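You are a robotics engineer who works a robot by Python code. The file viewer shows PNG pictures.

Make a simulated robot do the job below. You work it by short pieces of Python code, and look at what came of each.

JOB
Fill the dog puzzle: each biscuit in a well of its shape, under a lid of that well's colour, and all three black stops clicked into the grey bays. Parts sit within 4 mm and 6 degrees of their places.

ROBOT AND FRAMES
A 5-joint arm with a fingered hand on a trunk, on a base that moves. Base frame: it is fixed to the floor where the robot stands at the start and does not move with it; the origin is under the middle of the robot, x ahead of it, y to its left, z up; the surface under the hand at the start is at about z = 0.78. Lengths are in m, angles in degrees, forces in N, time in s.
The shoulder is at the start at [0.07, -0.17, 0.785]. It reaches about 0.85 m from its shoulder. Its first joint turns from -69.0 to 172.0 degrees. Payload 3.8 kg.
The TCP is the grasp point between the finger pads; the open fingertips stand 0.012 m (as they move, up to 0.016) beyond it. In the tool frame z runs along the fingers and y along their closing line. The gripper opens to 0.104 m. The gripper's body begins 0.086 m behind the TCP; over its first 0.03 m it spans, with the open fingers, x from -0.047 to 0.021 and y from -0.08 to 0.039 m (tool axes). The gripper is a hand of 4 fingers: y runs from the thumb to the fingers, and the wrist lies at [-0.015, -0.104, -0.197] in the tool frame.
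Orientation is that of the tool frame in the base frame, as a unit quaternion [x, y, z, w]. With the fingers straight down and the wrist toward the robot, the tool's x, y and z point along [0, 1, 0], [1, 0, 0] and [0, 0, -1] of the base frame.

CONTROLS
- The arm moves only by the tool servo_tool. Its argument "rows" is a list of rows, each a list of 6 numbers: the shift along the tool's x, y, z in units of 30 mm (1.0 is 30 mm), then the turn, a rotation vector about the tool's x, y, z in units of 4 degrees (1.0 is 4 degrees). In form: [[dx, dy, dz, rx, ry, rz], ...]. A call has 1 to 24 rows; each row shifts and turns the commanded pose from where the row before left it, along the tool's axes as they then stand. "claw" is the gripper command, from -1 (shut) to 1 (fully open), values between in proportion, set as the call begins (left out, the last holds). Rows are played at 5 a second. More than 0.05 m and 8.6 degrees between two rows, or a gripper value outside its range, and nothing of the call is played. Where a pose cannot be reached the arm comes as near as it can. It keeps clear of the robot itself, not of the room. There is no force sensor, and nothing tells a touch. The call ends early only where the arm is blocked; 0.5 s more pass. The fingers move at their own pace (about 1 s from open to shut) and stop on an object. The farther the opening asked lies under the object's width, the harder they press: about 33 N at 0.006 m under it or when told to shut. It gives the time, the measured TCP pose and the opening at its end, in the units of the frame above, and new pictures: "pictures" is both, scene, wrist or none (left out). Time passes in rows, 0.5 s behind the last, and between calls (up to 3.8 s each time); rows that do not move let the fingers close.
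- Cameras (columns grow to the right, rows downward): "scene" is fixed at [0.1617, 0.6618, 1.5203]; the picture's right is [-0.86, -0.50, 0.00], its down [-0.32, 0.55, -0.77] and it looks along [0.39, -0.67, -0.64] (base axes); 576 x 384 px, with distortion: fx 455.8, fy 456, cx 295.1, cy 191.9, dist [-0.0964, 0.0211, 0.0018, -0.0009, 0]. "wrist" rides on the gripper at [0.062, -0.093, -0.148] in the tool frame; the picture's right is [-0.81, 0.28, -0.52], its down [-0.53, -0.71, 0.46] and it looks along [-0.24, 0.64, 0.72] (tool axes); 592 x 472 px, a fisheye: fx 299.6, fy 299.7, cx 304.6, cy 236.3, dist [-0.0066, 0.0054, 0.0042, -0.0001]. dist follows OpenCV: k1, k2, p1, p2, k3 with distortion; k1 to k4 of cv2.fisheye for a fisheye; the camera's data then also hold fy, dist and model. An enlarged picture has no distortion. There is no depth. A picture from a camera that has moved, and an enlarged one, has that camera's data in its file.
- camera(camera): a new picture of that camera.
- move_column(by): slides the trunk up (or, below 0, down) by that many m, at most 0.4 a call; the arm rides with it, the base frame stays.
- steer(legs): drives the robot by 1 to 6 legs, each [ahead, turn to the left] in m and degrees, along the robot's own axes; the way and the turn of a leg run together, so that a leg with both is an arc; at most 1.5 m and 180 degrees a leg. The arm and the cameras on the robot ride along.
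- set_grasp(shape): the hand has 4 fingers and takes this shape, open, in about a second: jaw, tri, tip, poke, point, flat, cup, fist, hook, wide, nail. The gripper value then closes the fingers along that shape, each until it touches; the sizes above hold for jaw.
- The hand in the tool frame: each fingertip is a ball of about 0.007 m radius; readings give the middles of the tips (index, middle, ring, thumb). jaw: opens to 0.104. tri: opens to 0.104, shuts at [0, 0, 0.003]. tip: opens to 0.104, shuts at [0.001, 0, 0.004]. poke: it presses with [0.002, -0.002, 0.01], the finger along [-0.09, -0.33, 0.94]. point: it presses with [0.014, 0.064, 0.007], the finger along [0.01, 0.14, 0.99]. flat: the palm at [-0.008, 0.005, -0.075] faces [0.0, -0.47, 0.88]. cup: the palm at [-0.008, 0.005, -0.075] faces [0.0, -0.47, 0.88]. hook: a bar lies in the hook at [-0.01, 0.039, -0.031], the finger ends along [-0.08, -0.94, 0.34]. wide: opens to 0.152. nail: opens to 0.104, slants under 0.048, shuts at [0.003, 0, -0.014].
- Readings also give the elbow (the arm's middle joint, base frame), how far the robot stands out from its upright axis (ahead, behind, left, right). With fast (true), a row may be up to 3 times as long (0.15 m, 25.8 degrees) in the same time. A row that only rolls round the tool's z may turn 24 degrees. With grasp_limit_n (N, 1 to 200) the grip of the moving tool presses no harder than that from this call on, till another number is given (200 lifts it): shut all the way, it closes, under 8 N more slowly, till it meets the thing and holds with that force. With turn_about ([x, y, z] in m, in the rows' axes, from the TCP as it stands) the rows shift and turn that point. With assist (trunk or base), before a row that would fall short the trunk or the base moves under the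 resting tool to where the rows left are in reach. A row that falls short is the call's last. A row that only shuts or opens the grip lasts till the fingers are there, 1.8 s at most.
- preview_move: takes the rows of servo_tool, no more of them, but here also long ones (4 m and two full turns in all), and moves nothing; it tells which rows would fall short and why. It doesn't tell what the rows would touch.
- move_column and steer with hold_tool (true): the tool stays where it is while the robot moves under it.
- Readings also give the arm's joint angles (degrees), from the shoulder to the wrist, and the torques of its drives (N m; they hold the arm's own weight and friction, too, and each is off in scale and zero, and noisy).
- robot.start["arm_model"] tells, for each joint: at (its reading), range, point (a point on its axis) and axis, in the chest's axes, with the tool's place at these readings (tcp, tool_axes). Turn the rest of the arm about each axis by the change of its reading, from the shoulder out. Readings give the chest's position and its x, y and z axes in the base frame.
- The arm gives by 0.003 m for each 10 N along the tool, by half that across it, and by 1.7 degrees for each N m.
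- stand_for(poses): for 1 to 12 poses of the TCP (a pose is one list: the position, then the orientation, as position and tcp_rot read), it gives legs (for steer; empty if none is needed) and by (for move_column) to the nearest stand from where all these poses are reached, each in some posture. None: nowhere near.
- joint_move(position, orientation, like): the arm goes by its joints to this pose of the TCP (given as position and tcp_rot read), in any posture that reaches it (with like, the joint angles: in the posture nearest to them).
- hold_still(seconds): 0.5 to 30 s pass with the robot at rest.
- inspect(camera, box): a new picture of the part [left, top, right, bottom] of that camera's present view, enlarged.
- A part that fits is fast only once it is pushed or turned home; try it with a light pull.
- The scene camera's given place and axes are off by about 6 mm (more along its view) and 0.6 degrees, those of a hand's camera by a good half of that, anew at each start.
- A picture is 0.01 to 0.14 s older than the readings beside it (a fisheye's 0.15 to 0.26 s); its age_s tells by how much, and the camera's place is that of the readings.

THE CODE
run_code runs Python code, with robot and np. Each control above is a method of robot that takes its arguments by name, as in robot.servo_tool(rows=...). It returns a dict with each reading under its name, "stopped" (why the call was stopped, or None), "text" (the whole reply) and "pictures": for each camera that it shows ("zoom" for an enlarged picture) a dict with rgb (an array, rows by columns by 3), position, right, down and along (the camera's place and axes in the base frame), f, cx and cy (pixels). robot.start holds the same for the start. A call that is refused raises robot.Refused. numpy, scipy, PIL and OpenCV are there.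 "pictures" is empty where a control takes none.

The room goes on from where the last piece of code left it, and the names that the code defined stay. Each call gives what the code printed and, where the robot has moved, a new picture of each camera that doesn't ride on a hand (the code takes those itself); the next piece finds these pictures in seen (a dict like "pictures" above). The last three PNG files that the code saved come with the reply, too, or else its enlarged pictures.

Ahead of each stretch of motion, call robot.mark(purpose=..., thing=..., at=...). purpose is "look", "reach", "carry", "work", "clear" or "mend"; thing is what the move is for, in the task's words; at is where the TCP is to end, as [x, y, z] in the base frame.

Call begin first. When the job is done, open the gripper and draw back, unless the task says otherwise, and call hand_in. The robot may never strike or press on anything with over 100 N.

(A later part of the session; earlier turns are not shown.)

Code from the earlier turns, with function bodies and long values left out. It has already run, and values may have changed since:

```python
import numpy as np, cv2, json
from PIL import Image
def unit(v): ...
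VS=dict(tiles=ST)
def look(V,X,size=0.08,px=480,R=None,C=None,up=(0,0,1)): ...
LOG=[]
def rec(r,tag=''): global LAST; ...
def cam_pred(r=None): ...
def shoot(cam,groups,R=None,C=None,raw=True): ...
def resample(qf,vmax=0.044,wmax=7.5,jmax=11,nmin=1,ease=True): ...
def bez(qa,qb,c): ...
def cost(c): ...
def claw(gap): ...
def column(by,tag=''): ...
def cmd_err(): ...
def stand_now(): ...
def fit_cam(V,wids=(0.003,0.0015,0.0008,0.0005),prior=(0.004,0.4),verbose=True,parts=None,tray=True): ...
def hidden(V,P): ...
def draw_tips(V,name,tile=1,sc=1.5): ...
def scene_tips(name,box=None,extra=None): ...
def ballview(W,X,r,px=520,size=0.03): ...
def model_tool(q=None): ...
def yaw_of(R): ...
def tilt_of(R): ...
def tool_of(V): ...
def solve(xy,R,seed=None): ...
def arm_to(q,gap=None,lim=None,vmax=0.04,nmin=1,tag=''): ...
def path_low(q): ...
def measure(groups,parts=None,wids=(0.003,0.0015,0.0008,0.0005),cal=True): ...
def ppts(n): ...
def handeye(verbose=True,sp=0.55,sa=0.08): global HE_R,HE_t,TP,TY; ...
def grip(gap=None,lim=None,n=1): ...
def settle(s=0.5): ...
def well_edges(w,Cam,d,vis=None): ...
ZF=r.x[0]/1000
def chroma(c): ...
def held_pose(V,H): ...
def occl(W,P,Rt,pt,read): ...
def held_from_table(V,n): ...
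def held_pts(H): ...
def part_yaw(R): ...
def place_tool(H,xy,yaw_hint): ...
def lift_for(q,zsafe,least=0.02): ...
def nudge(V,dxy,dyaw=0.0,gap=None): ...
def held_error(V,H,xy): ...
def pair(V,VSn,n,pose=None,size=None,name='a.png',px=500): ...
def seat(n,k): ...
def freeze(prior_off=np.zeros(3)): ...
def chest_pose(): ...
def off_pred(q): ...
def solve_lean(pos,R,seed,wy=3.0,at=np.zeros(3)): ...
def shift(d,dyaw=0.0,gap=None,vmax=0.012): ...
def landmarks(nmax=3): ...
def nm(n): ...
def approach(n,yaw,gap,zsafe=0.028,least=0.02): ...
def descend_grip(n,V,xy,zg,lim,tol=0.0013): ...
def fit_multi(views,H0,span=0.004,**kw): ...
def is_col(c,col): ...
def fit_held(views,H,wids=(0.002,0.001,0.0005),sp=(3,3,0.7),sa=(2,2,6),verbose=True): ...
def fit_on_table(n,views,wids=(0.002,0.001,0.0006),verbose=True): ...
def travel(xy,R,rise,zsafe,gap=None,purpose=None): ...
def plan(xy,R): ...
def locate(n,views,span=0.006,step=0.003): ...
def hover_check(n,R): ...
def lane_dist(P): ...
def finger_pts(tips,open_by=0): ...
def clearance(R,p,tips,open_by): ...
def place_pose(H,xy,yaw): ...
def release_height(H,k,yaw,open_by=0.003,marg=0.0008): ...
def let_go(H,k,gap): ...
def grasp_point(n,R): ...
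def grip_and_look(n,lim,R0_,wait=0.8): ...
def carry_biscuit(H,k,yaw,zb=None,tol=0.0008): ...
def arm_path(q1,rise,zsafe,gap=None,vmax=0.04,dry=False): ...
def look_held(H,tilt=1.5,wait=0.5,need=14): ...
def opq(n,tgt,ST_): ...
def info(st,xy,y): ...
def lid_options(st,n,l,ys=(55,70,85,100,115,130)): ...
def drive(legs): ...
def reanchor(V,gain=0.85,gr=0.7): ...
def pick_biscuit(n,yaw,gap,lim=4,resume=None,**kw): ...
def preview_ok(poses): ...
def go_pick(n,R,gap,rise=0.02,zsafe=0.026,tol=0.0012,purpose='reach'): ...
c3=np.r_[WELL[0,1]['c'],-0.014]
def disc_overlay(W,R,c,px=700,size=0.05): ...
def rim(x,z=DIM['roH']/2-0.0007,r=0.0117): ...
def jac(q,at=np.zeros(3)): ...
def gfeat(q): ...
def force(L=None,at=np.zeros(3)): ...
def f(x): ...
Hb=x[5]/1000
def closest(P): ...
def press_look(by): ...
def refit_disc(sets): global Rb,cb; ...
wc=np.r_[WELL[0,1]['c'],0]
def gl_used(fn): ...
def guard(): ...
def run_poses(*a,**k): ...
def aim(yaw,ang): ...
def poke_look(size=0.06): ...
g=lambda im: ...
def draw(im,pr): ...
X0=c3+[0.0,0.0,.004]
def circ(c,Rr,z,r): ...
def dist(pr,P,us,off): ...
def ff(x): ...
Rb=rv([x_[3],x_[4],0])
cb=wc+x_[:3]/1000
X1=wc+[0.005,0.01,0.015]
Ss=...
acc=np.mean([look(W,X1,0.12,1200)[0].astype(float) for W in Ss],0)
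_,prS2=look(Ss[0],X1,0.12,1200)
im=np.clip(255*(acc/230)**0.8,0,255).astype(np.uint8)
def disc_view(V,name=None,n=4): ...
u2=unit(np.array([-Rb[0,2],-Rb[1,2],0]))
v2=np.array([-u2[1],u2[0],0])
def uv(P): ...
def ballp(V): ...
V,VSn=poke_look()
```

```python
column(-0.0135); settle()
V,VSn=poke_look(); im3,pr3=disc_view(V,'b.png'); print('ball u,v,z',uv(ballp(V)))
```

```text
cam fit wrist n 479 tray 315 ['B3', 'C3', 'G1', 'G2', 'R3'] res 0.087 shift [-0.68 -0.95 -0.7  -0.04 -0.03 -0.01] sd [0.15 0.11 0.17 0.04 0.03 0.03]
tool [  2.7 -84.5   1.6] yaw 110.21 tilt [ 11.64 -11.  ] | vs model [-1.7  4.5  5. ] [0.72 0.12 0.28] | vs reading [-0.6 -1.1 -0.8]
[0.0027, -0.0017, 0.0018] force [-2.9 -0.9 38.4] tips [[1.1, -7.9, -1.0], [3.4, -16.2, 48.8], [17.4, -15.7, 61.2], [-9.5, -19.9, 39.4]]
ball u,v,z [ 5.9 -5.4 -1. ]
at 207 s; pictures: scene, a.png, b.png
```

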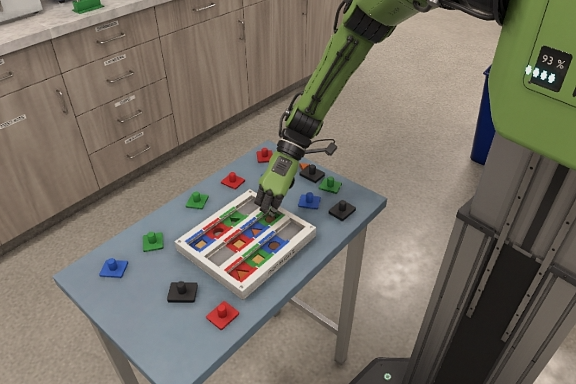

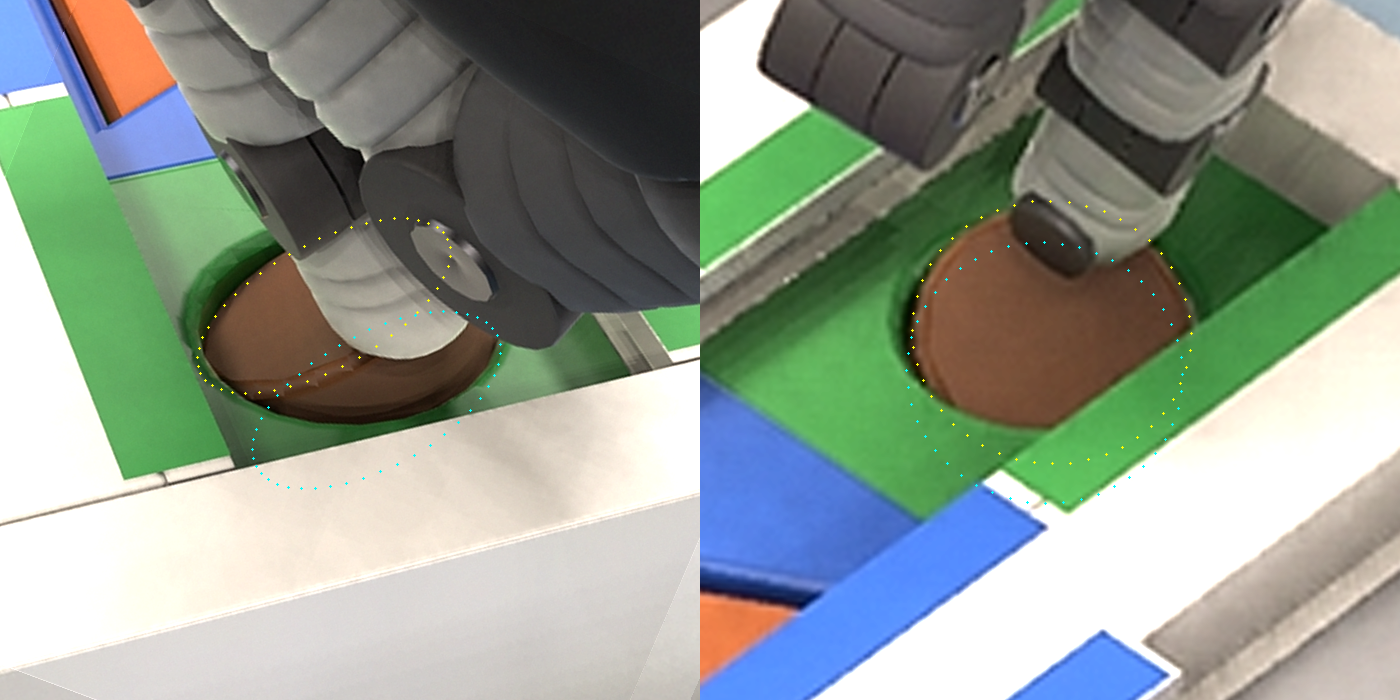

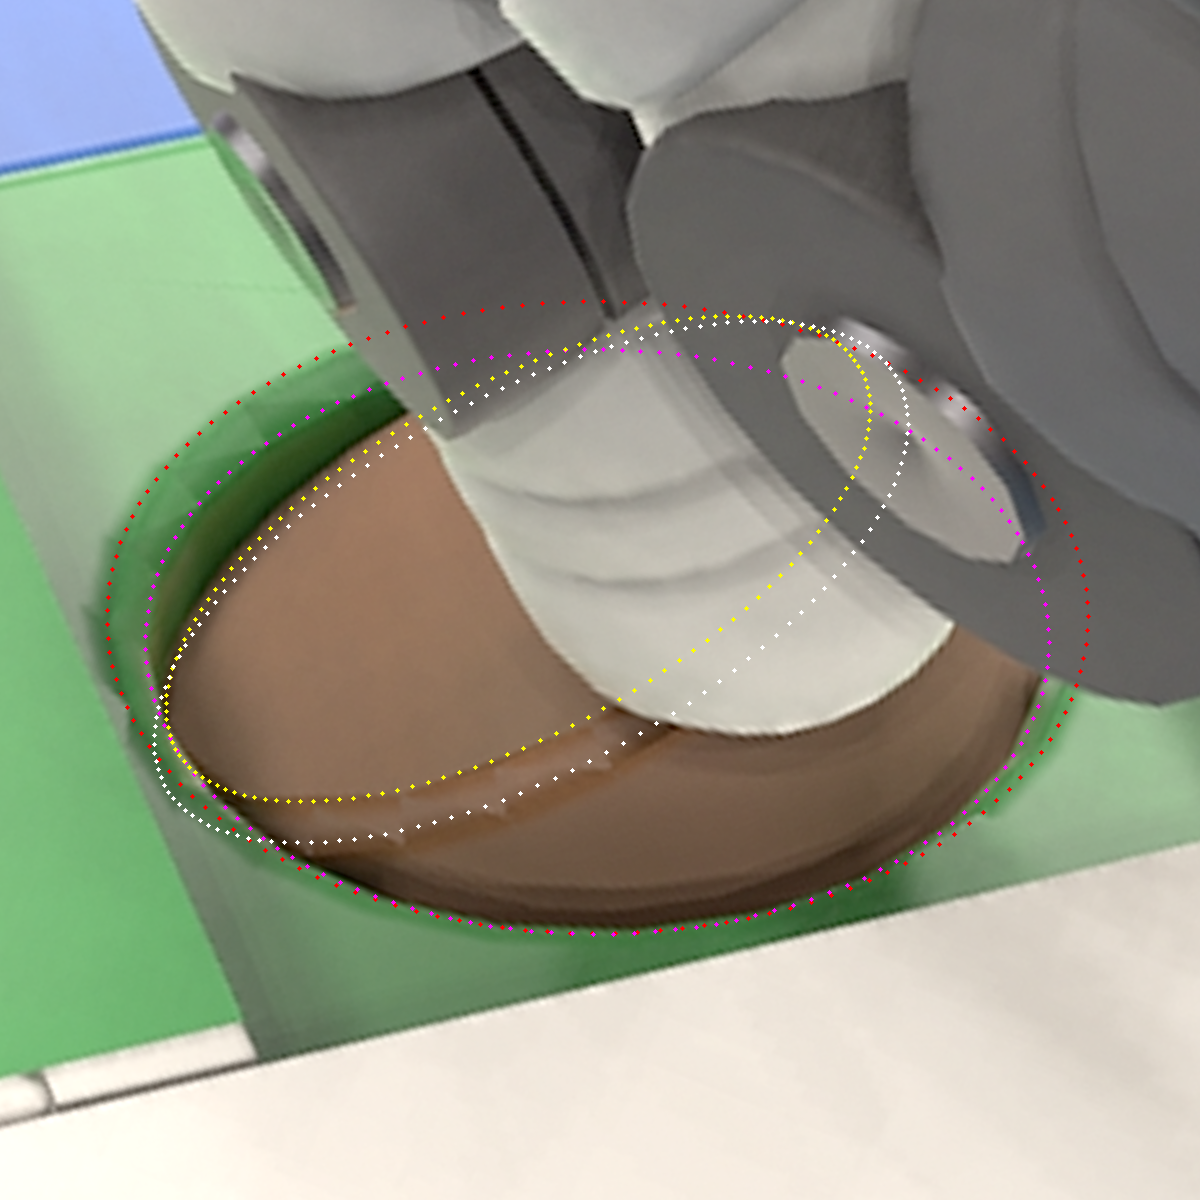

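```python
shift(np.array([0.0035,-0.001,-0.0025])); settle()
V,VSn=poke_look(); im3,pr3=disc_view(V,'b.png'); print('ball u,v,z',uv(ballp(V)))
```

```text
cam fit wrist n 471 tray 316 ['B3', 'C3', 'G1', 'G2', 'R3'] res 0.099 shift [-0.72 -0.06 -0.32  0.12 -0.14 -0.15] sd [0.16 0.14 0.2  0.04 0.04 0.03]
tool [  2.8 -85.1   1.6] yaw 110.29 tilt [ 12.32 -11.32] | vs model [-5.1  4.9  7.5] [1.15 0.61 0.38] | vs reading [-0.1  0.   0.1]
[0.0026, -0.0013, 0.0035] force [-12.   -5.6  51.2] tips [[1.5, -7.8, -2.6], [3.2, -17.3, 48.7], [17.2, -17.0, 61.1], [-9.6, -21.0, 39.1]]
ball u,v,z [ 6.1 -5.1 -2.6]
at 208 s; pictures: scene, a.png, b.png
```

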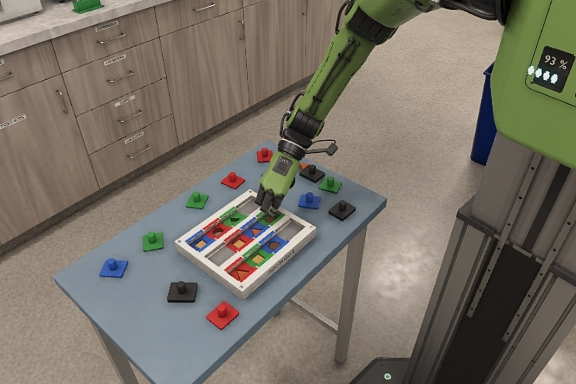

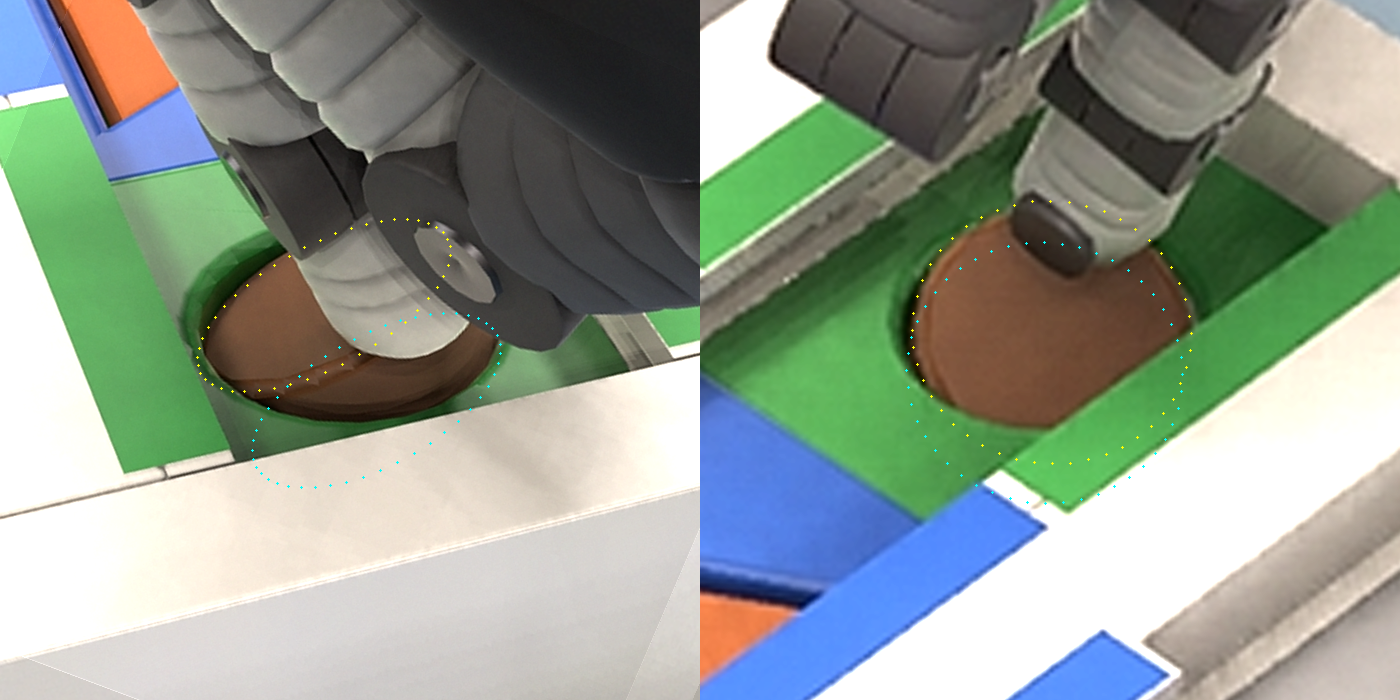

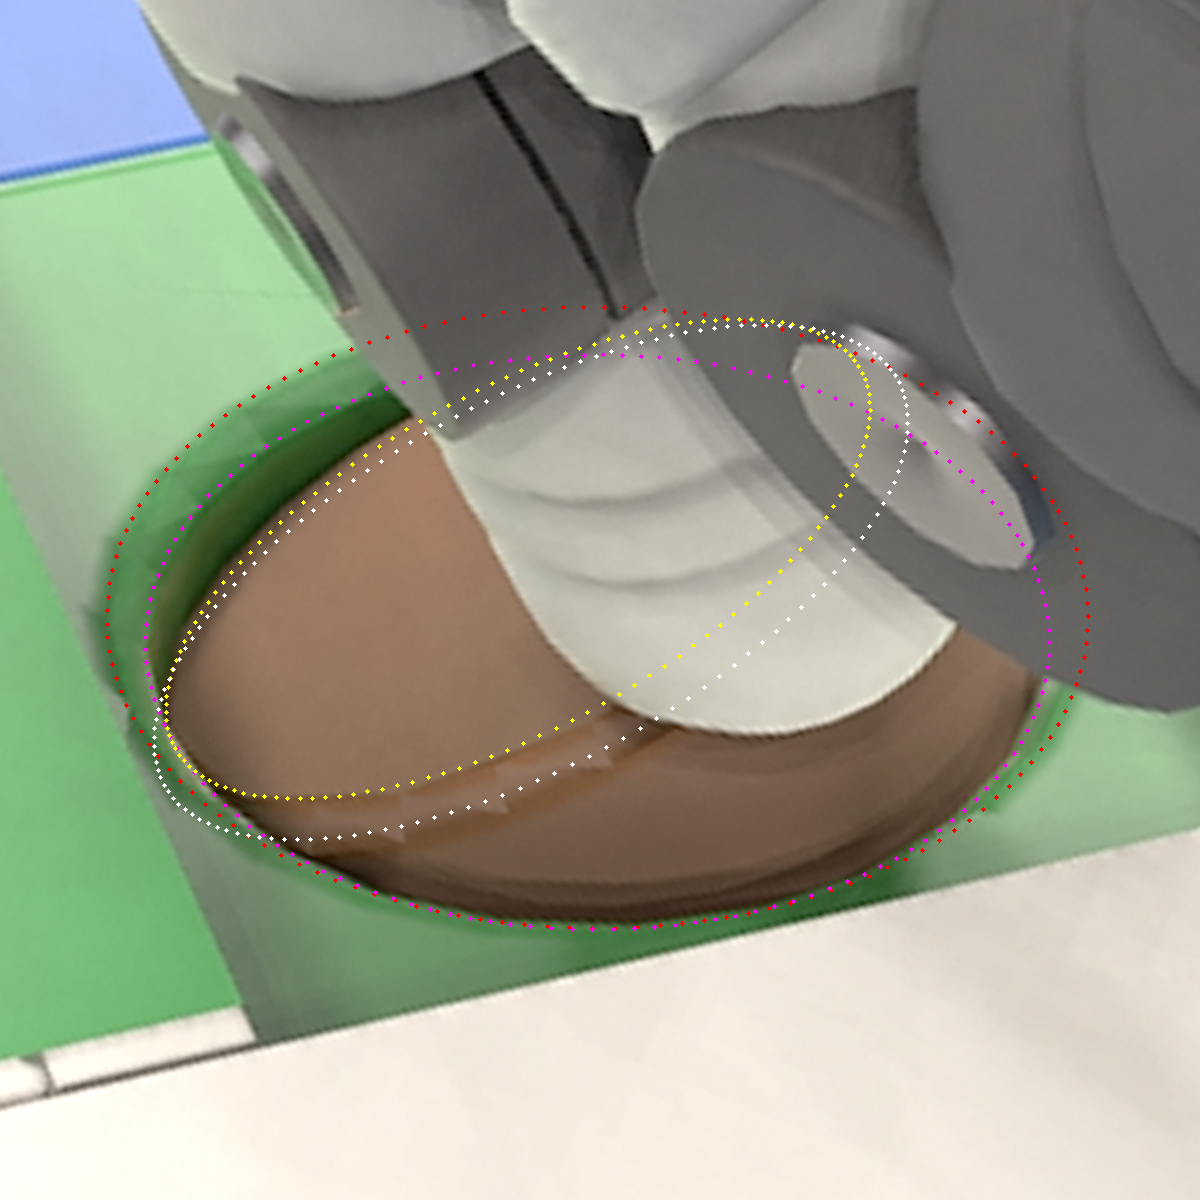

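```python
shift(v2*0.0055+np.array([0,0,0.0048])); settle()
V,VSn=poke_look(); im3,pr3=disc_view(V,'b.png'); print('ball u,v,z',uv(ballp(V)))
```

```text
cam fit wrist n 505 tray 333 ['B3', 'C3', 'G1', 'G2', 'R1', 'R3'] res 0.089 shift [-0.36 -1.93 -1.11  0.3  -0.03  0.02] sd [0.16 0.11 0.2  0.04 0.04 0.03]
tool [  7.  -85.    2.7] yaw 110.10 tilt [ 11.72 -10.94] | vs model [-4.3  0.7  3.9] [0.79 0.34 0.19] | vs reading [-0.3 -1.3 -0.4]
[0.0029, 0.0017, 0.0033] force [-12.   -6.2  30.1] tips [[4.4, -5.0, -0.9], [7.7, -16.7, 49.9], [21.8, -16.4, 62.3], [-5.1, -19.8, 40.1]]
ball u,v,z [ 6.6 -1.1 -0.9]
at 209 s; pictures: scene, a.png, b.png
```

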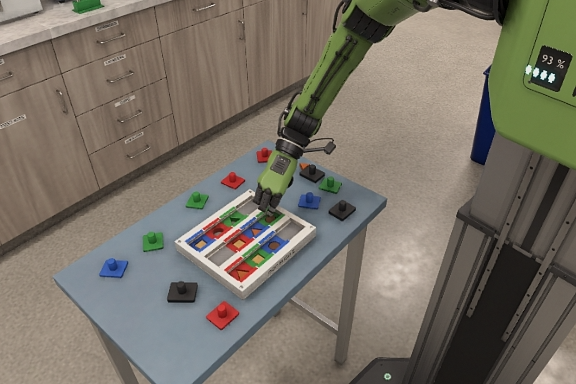

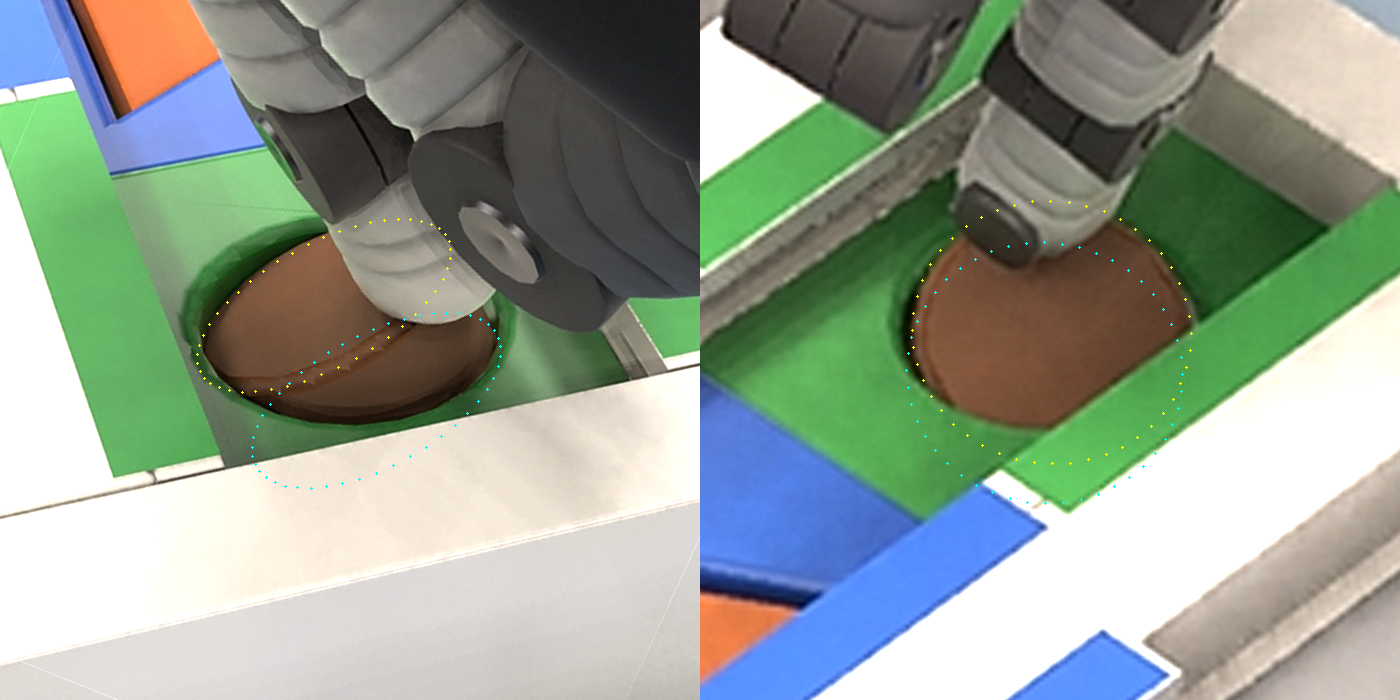

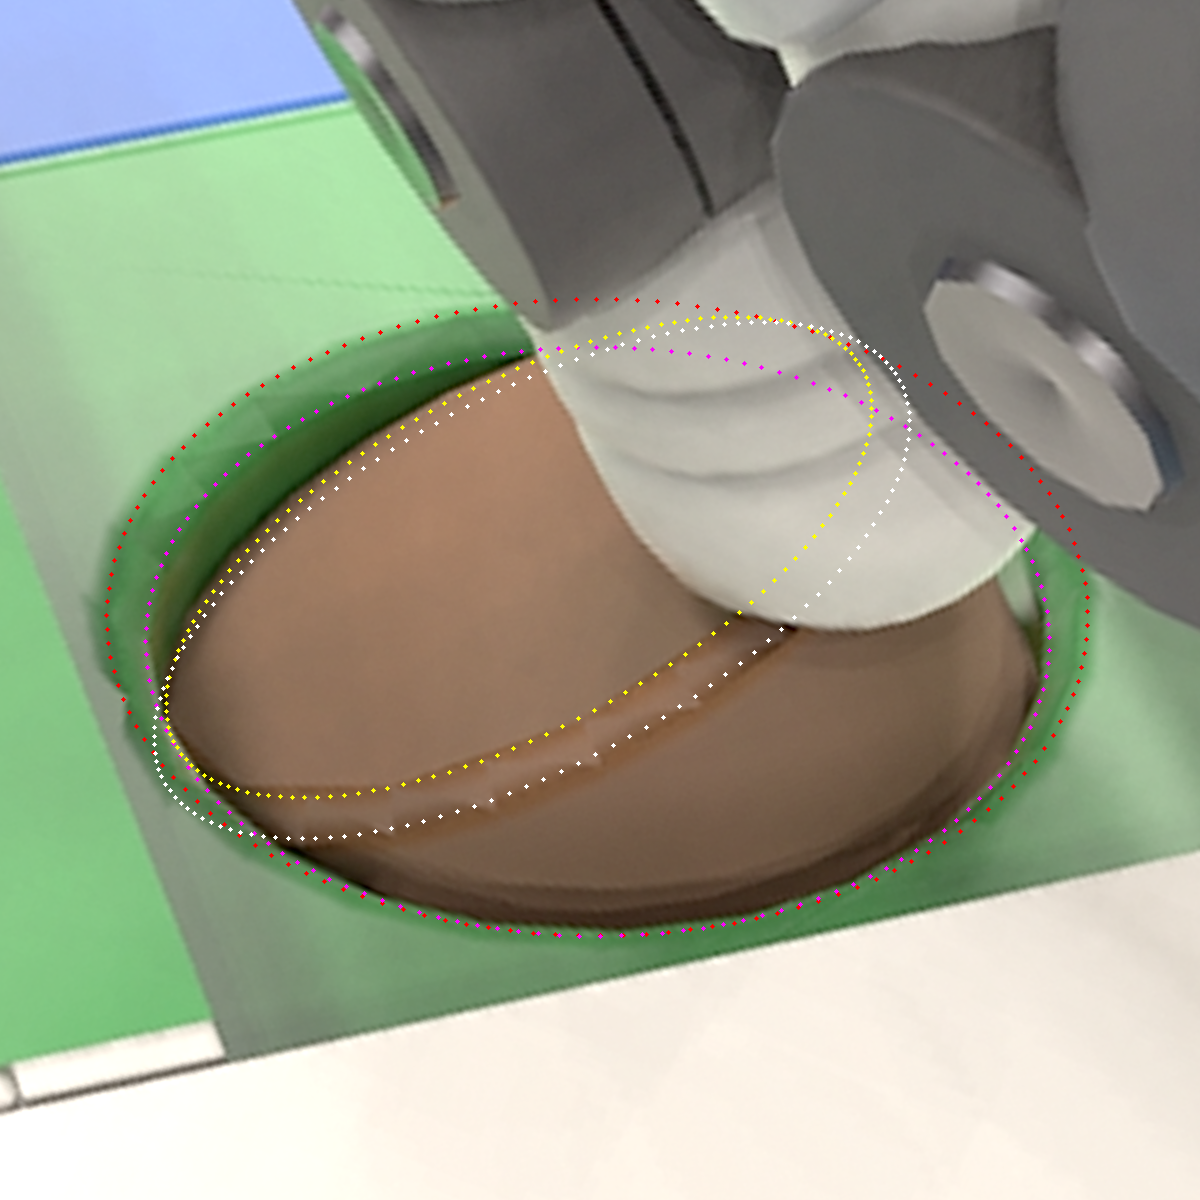

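```python
shift(-v2*0.010-u2*0.001+np.array([0,0,-0.003])); settle()
V,VSn=poke_look(); im3,pr3=disc_view(V,'b.png'); print('ball u,v,z',uv(ballp(V)))
```

```text
cam fit wrist n 490 tray 314 ['B3', 'C3', 'G1', 'G2', 'R1', 'R3'] res 0.076 shift [ 0.87 -0.93 -0.2  -0.04  0.02  0.12] sd [0.14 0.09 0.16 0.03 0.03 0.03]
tool [  4.2 -87.8   1. ] yaw 110.16 tilt [ 12.01 -10.96] | vs model [-0.1  5.   5.1] [1.1  0.21 0.22] | vs reading [ 0.5 -0.9 -0.3]
[0.0007, 0.0047, 0.0043] force [ 0.3  0.2 43.5] tips [[2.7, -4.2, -2.7], [4.9, -19.8, 48.1], [19.0, -19.5, 60.5], [-8.0, -22.8, 38.3]]
ball u,v,z [ 4.8 -1.5 -2.7]
at 210 s; pictures: scene, a.png, b.png
```

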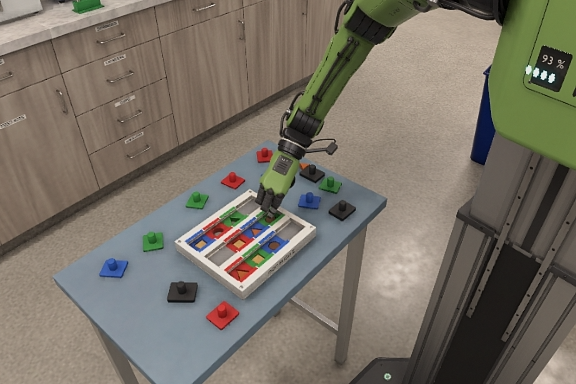

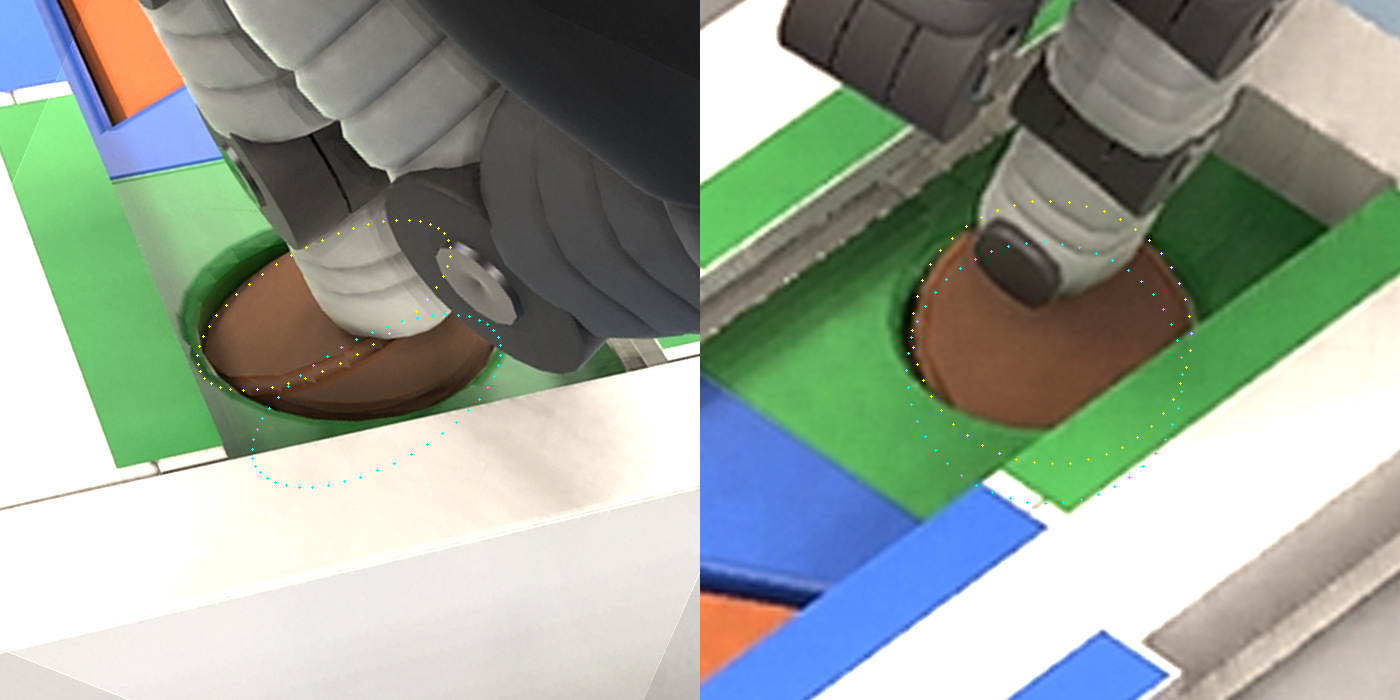

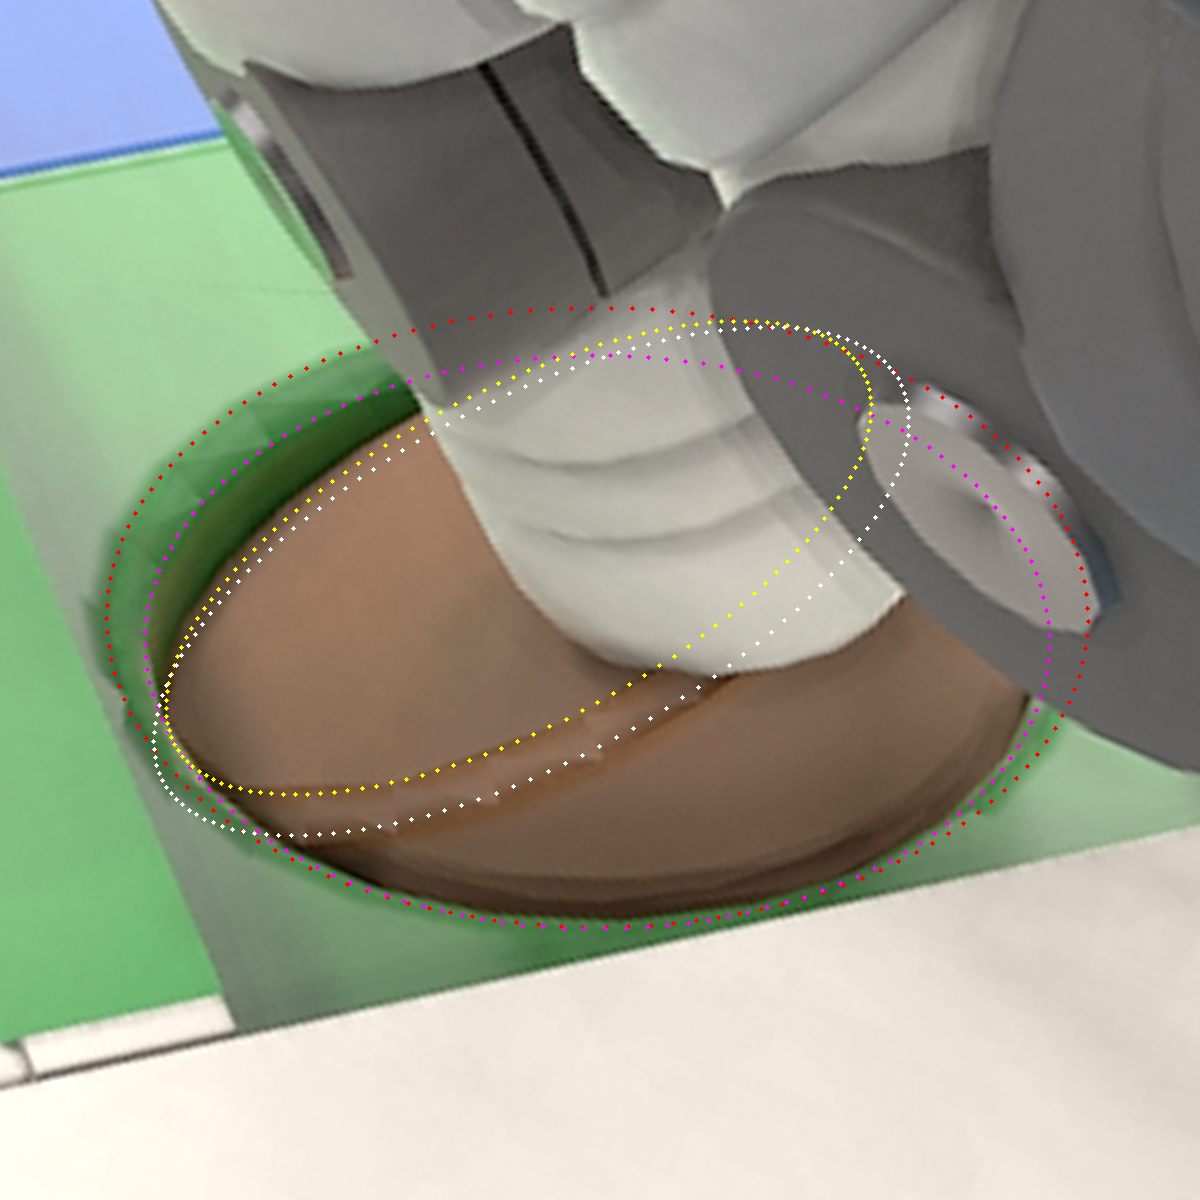

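```python
def axes(C,X):
    z=unit(X-C); x=unit(np.cross(z,[0,0,1])); return x,np.cross(z,x),z
xs,ys,zs=axes(VS['C'],c3); xw,yw_,zw=axes(V['C'],X0)
obs={'U':((1037,138),(712,321)),'P3':((968,272),(582,361)),'P4':((1052,235),(610,542)),'P5':((995,225),(702,440)),'P6':((1018,265),(587,506))}
A_=np.array([xs,ys,xw,yw_]); bU=np.array([4.6,-9.2,6.9])
for k,(s,w) in obs.items():
    sc=34/1200*0.95
    b=np.r_[(np.array(s)-obs['U'][0])*60/700,(np.array(w)-obs['U'][1])*sc]
    d,res,_,_=np.linalg.lstsq(A_,b,rcond=None); P=wc+(bU+d)/1000
    print(k,np.round(bU+d,1),'uv',uv(P),'res',np.round(A_@d-b,1),'dist to disc %.1f'%(1000*np.linalg.norm(P-closest(P))))
for L in LOG:
    if L.get('shape')=='tri' and L['tag']=='hold' and 0.005<L['finger_gap']<0.0225: print(L['t'],L['finger_gap'],(np.array(L['fingertips'])[[0,1,3]]*1000).round(1).tolist())
```

```text
U [ 4.6 -9.2  6.9] uv [ 9.4 -4.2  6.9] res [0. 0. 0. 0.] dist to disc 11.5
P3 [ 3.9  0.3 -1.8] uv [ 2.8  2.7 -1.8] res [-0.1 -0.1 -0.1  0.1] dist to disc 4.7
P4 [ 1.9 -7.8 -1.4] uv [ 6.4 -4.9 -1.4] res [-0.3 -0.3 -0.3  0.2] dist to disc 3.4
P5 [ 5.6 -4.9 -0.9] uv [ 7.4 -0.3 -0.9] res [-0.1 -0.1 -0.1  0.1] dist to disc 3.4
P6 [ 2.4 -4.3 -3. ] uv [ 4.6 -1.8 -3. ] res [-0.2 -0.2 -0.2  0.2] dist to disc 2.8
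61.0 0.02 [[7.5, 14.4, 4.4], [-8.6, 17.2, 4.0], [-0.4, -16.7, 3.2]]
62.5 0.0181 [[7.5, 14.4, 4.4], [-8.6, 17.2, 4.0], [-0.4, -16.7, 3.2]]
66.5 0.0168 [[8.9, 15.4, 3.9], [-8.6, 17.2, 4.0], [-1.0, -16.4, 3.3]]
68.6 0.0165 [[8.9, 15.4, 3.9], [-8.6, 17.2, 4.0], [-1.0, -16.4, 3.3]]
80.2 0.0094 [[9.6, 7.5, 4.4], [-8.4, 14.5, 4.7], [0.4, -15.0, 3.1]]
83.8 0.0099 [[9.6, 7.5, 4.4], [-8.4, 14.5, 4.7], [0.4, -15.0, 3.1]]
87.0 0.0099 [[9.6, 7.5, 4.4], [-8.4, 14.5, 4.7], [0.4, -15.0, 3.1]]
102.2 0.008 [[9.1, 8.2, 5.0], [-7.4, 11.3, 4.0], [-0.1, -16.2, 3.2]]
108.5 0.008 [[9.1, 8.2, 5.0], [-7.4, 11.3, 4.0], [-0.1, -16.2, 3.2]]
110.5 0.008 [[9.1, 8.2, 5.0], [-7.4, 11.3, 4.0], [-0.1, -16.2, 3.2]]
120.0 0.0185 [[8.4, 15.0, 4.8], [-7.9, 14.1, 4.0], [0.6, -17.9, 1.3]]
124.4 0.0183 [[6.9, 14.7, 3.7], [-9.0, 14.3, 3.8], [0.8, -18.8, 3.0]]
126.2 0.0178 [[6.9, 14.7, 3.7], [-8.7, 14.2, 3.6], [0.8, -18.8, 3.0]]
136.0 0.018 [[8.5, 15.1, 4.0], [-8.8, 15.3, 3.5], [0.0, -17.5, 3.2]]
140.9 0.018 [[8.5, 15.1, 4.0], [-8.8, 15.3, 3.5], [0.0, -17.5, 3.2]]
142.9 0.018 [[8.5, 15.1, 4.0], [-8.8, 15.3, 3.5], [0.0, -17.5, 3.2]]
153.5 0.0149 [[8.1, 14.4, 4.0], [-8.7, 15.2, 4.2], [-0.1, -17.9, 2.9]]
158.5 0.0171 [[8.8, 13.3, 4.3], [-8.7, 15.2, 4.2], [-1.2, -18.4, 3.3]]
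160.6 0.0171 [[8.8, 13.3, 4.3], [-8.7, 15.2, 4.2], [-1.2, -18.4, 3.3]]
162.2 0.0171 [[8.8, 13.3, 4.3], [-8.7, 15.2, 4.2], [-1.2, -18.4, 3.3]]
167.2 0.0221 [[9.1, 21.4, 3.4], [-9.0, 20.9, 4.1], [1.1, -14.2, 3.4]]
at 210 s; pictures: none, as the robot has not moved
```

```python
column(0.014)
shift(np.array([0.0041,0.0190,0])); settle()
V,VSn=poke_look(); im3,pr3=disc_view(V,'b.png'); print('ball u,v,z',uv(ballp(V)))
```

```text
cam fit wrist n 529 tray 355 ['B3', 'C3', 'G1', 'G2', 'R3'] res 0.099 shift [ 0.57 -0.31 -1.29  0.14 -0.1   0.03] sd [0.14 0.12 0.2  0.04 0.04 0.03]
tool [  9.4 -72.5   9. ] yaw 110.00 tilt [ 11.37 -12.14] | vs model [ 1.   1.3 -0.9] [0.15 0.04 0.07] | vs reading [ 0.7  0.  -0.9]
[0.0024, 0.0001, 0.003] force [1.5 1.5 1.7] tips [[7.8, 6.0, 5.5], [9.1, -4.0, 56.3], [22.9, -3.6, 68.9], [-3.6, -7.1, 46.2]]
ball u,v,z [2.2 9.6 5.5]
at 213 s; pictures: scene, a.png, b.png
```

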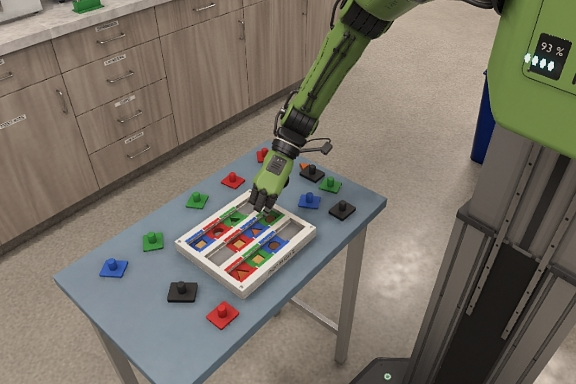

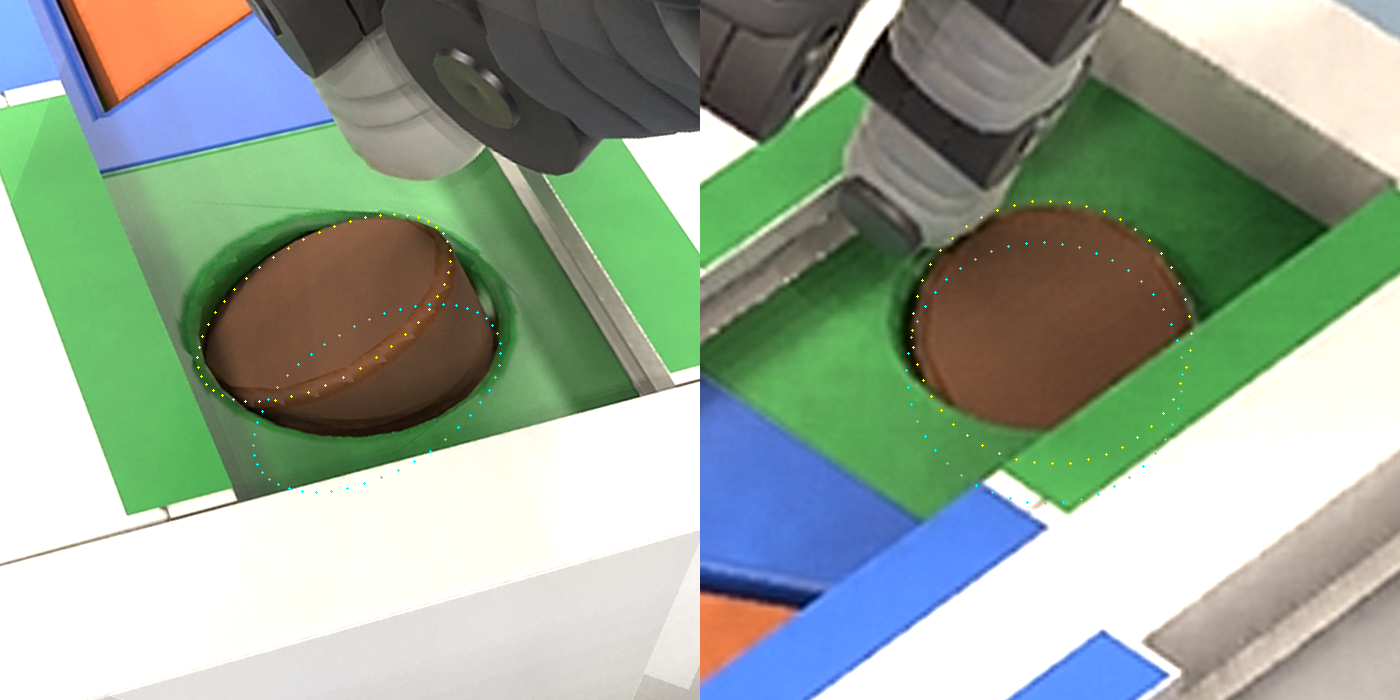

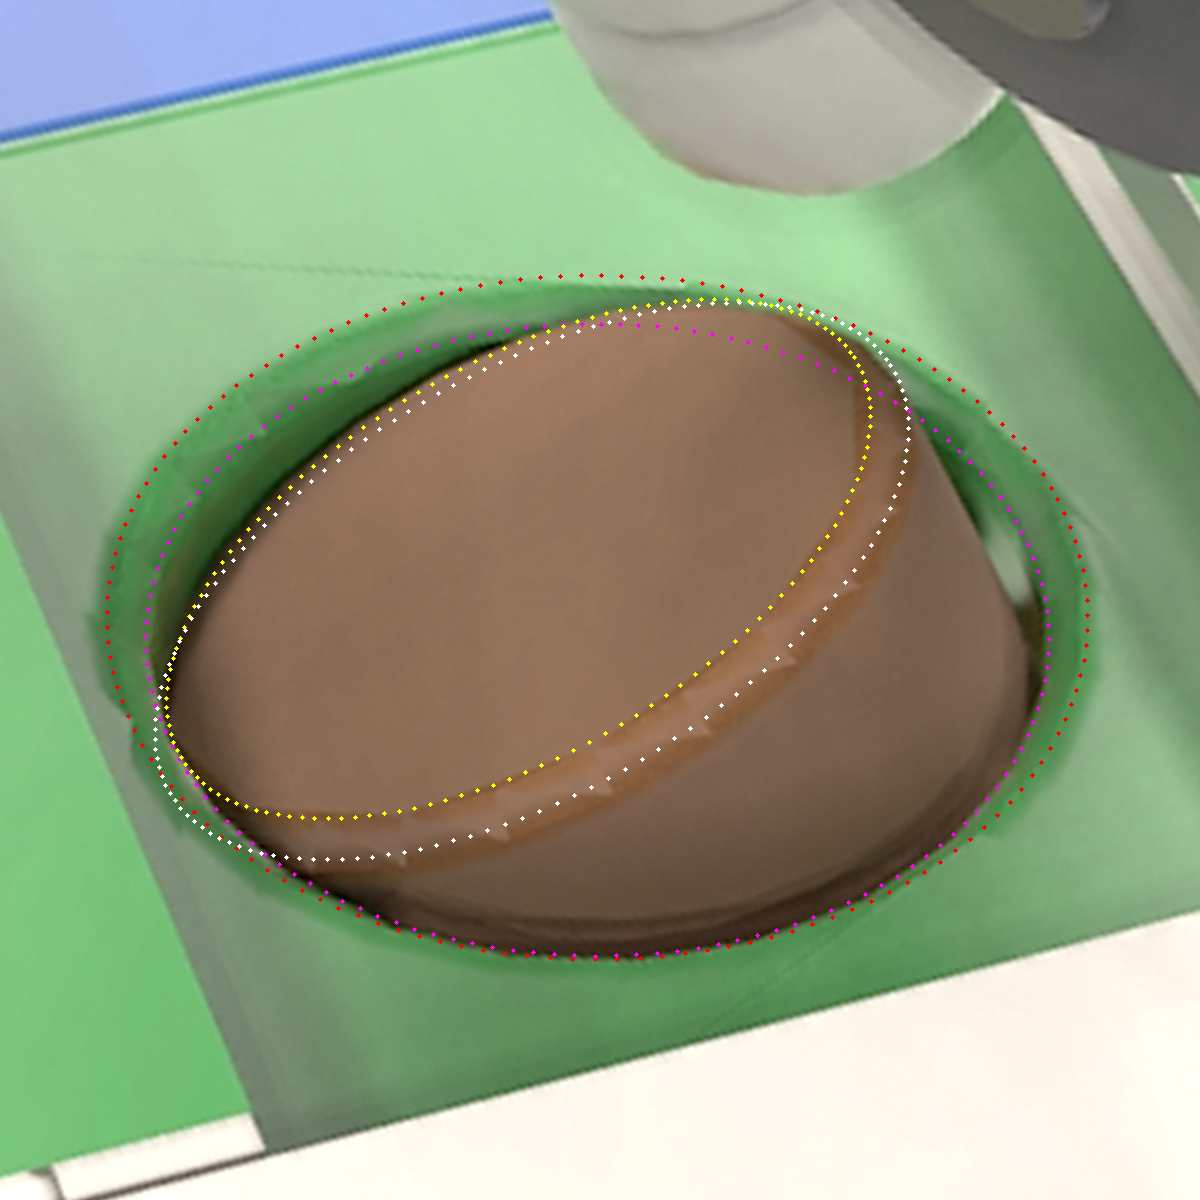

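```python
column(-0.006)
shift(np.array([0.0052,-0.0062,-0.0065])); settle()
V,VSn=poke_look(); im3,pr3=disc_view(V,'b.png'); print('ball u,v,z',uv(ballp(V)))
```

```text
cam fit wrist n 482 tray 344 ['B3', 'C3', 'G2', 'R3'] res 0.090 shift [ 0.26 -0.4  -0.46 -0.01 -0.01  0.08] sd [0.14 0.1  0.19 0.04 0.04 0.03]
tool [ 13.  -75.3  -0.7] yaw 109.99 tilt [ 12.3  -13.44] | vs model [-0.5  4.7  1.9] [0.59 0.38 0.06] | vs reading [ 0.1 -0.3 -0.5]
[0.0021, 0.0008, 0.0034] force [ 1.9  2.4 22.5] tips [[11.6, 4.1, -4.4], [11.7, -7.6, 46.4], [25.2, -7.5, 59.3], [-0.8, -10.4, 36.0]]
ball u,v,z [ 6.4 10.5 -4.4]
at 214 s; pictures: scene, a.png, b.png
```

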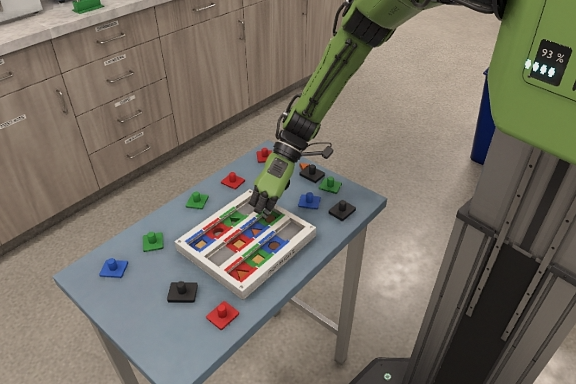

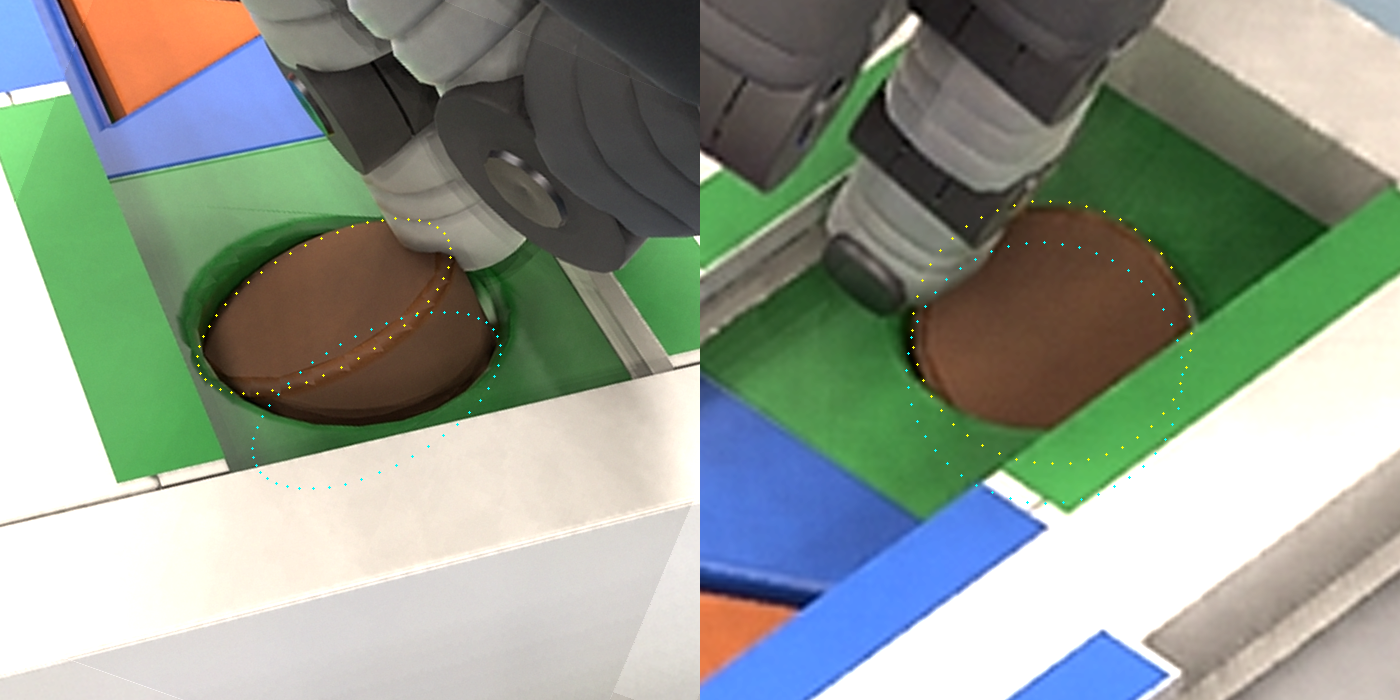

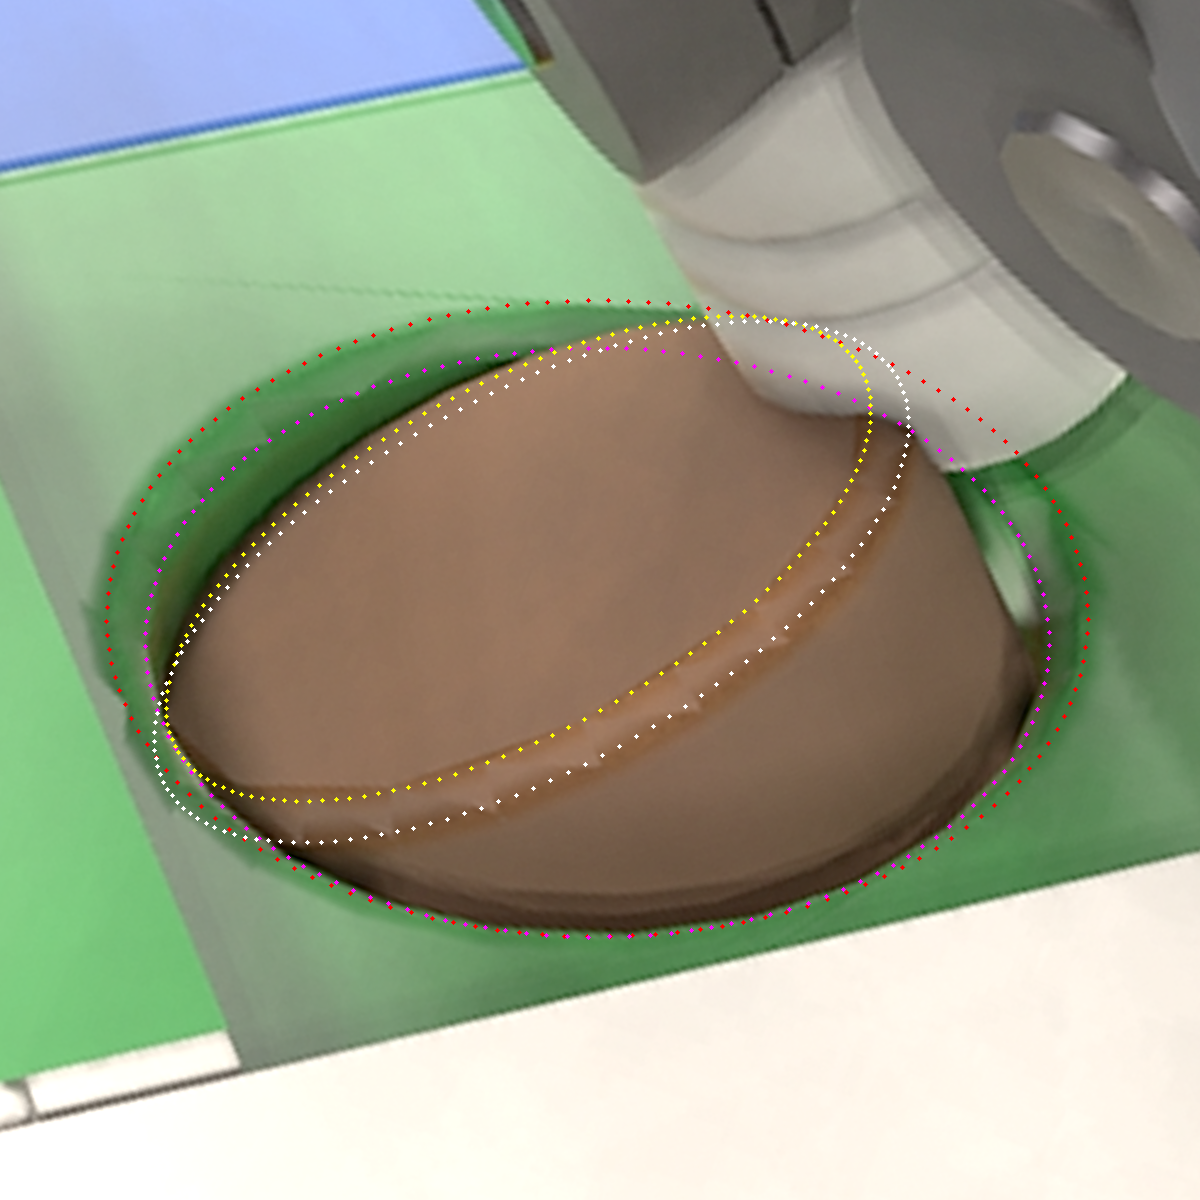

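```python
column(0.010)
shift(np.array([-0.0036,0.0028,0])); settle()
V,VSn=poke_look(); print('ball u,v,z',uv(ballp(V)))
b=(ballp(V)-wc)*1000
if 8.3<b[0]<10.8 and 1<b[1]<4:
    column((-8.5-b[2])/1000); settle()
    V,VSn=poke_look(); print('ball u,v,z',uv(ballp(V)))
im3,pr3=disc_view(V,'b.png')
```

```text
cam fit wrist n 499 tray 350 ['B3', 'C3', 'G2', 'K1', 'R3'] res 0.091 shift [-0.3  -0.16  0.09 -0.01 -0.04 -0.01] sd [0.14 0.11 0.18 0.03 0.04 0.03]
tool [ 10.2 -77.    6.1] yaw 109.72 tilt [ 11.79 -13.52] | vs model [ 0.2  0.2 -1.3] [ 0.21  0.17 -0.22] | vs reading [-0.2 -0.2  0.1]
[0.0019, 0.0013, 0.0027] force [2.3 1.1 2.7] tips [[8.7, 2.8, 3.2], [8.8, -8.9, 53.3], [22.3, -8.7, 66.2], [-3.7, -11.7, 42.9]]
ball u,v,z [5.  7.7 3.2]
cam fit wrist n 506 tray 352 ['B3', 'C3', 'G1', 'G2', 'R3'] res 0.093 shift [ 0.1   0.42  0.28  0.08 -0.15  0.05] sd [0.14 0.1  0.17 0.03 0.03 0.03]
tool [  7.4 -72.3  -0.2] yaw 110.14 tilt [ 12.69 -13.26] | vs model [-2.5  4.9  4.1] [1.01 0.34 0.19] | vs reading [0.3 0.6 0.6]
[0.0028, 0.0015, 0.0033] force [-2.6 -2.2 38.8] tips [[5.1, 7.5, -3.9], [6.2, -4.9, 46.8], [19.8, -4.8, 59.7], [-6.3, -7.7, 36.4]]
ball u,v,z [-0.8  9.1 -3.9]
at 218 s; pictures: scene, a.png, b.png
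```

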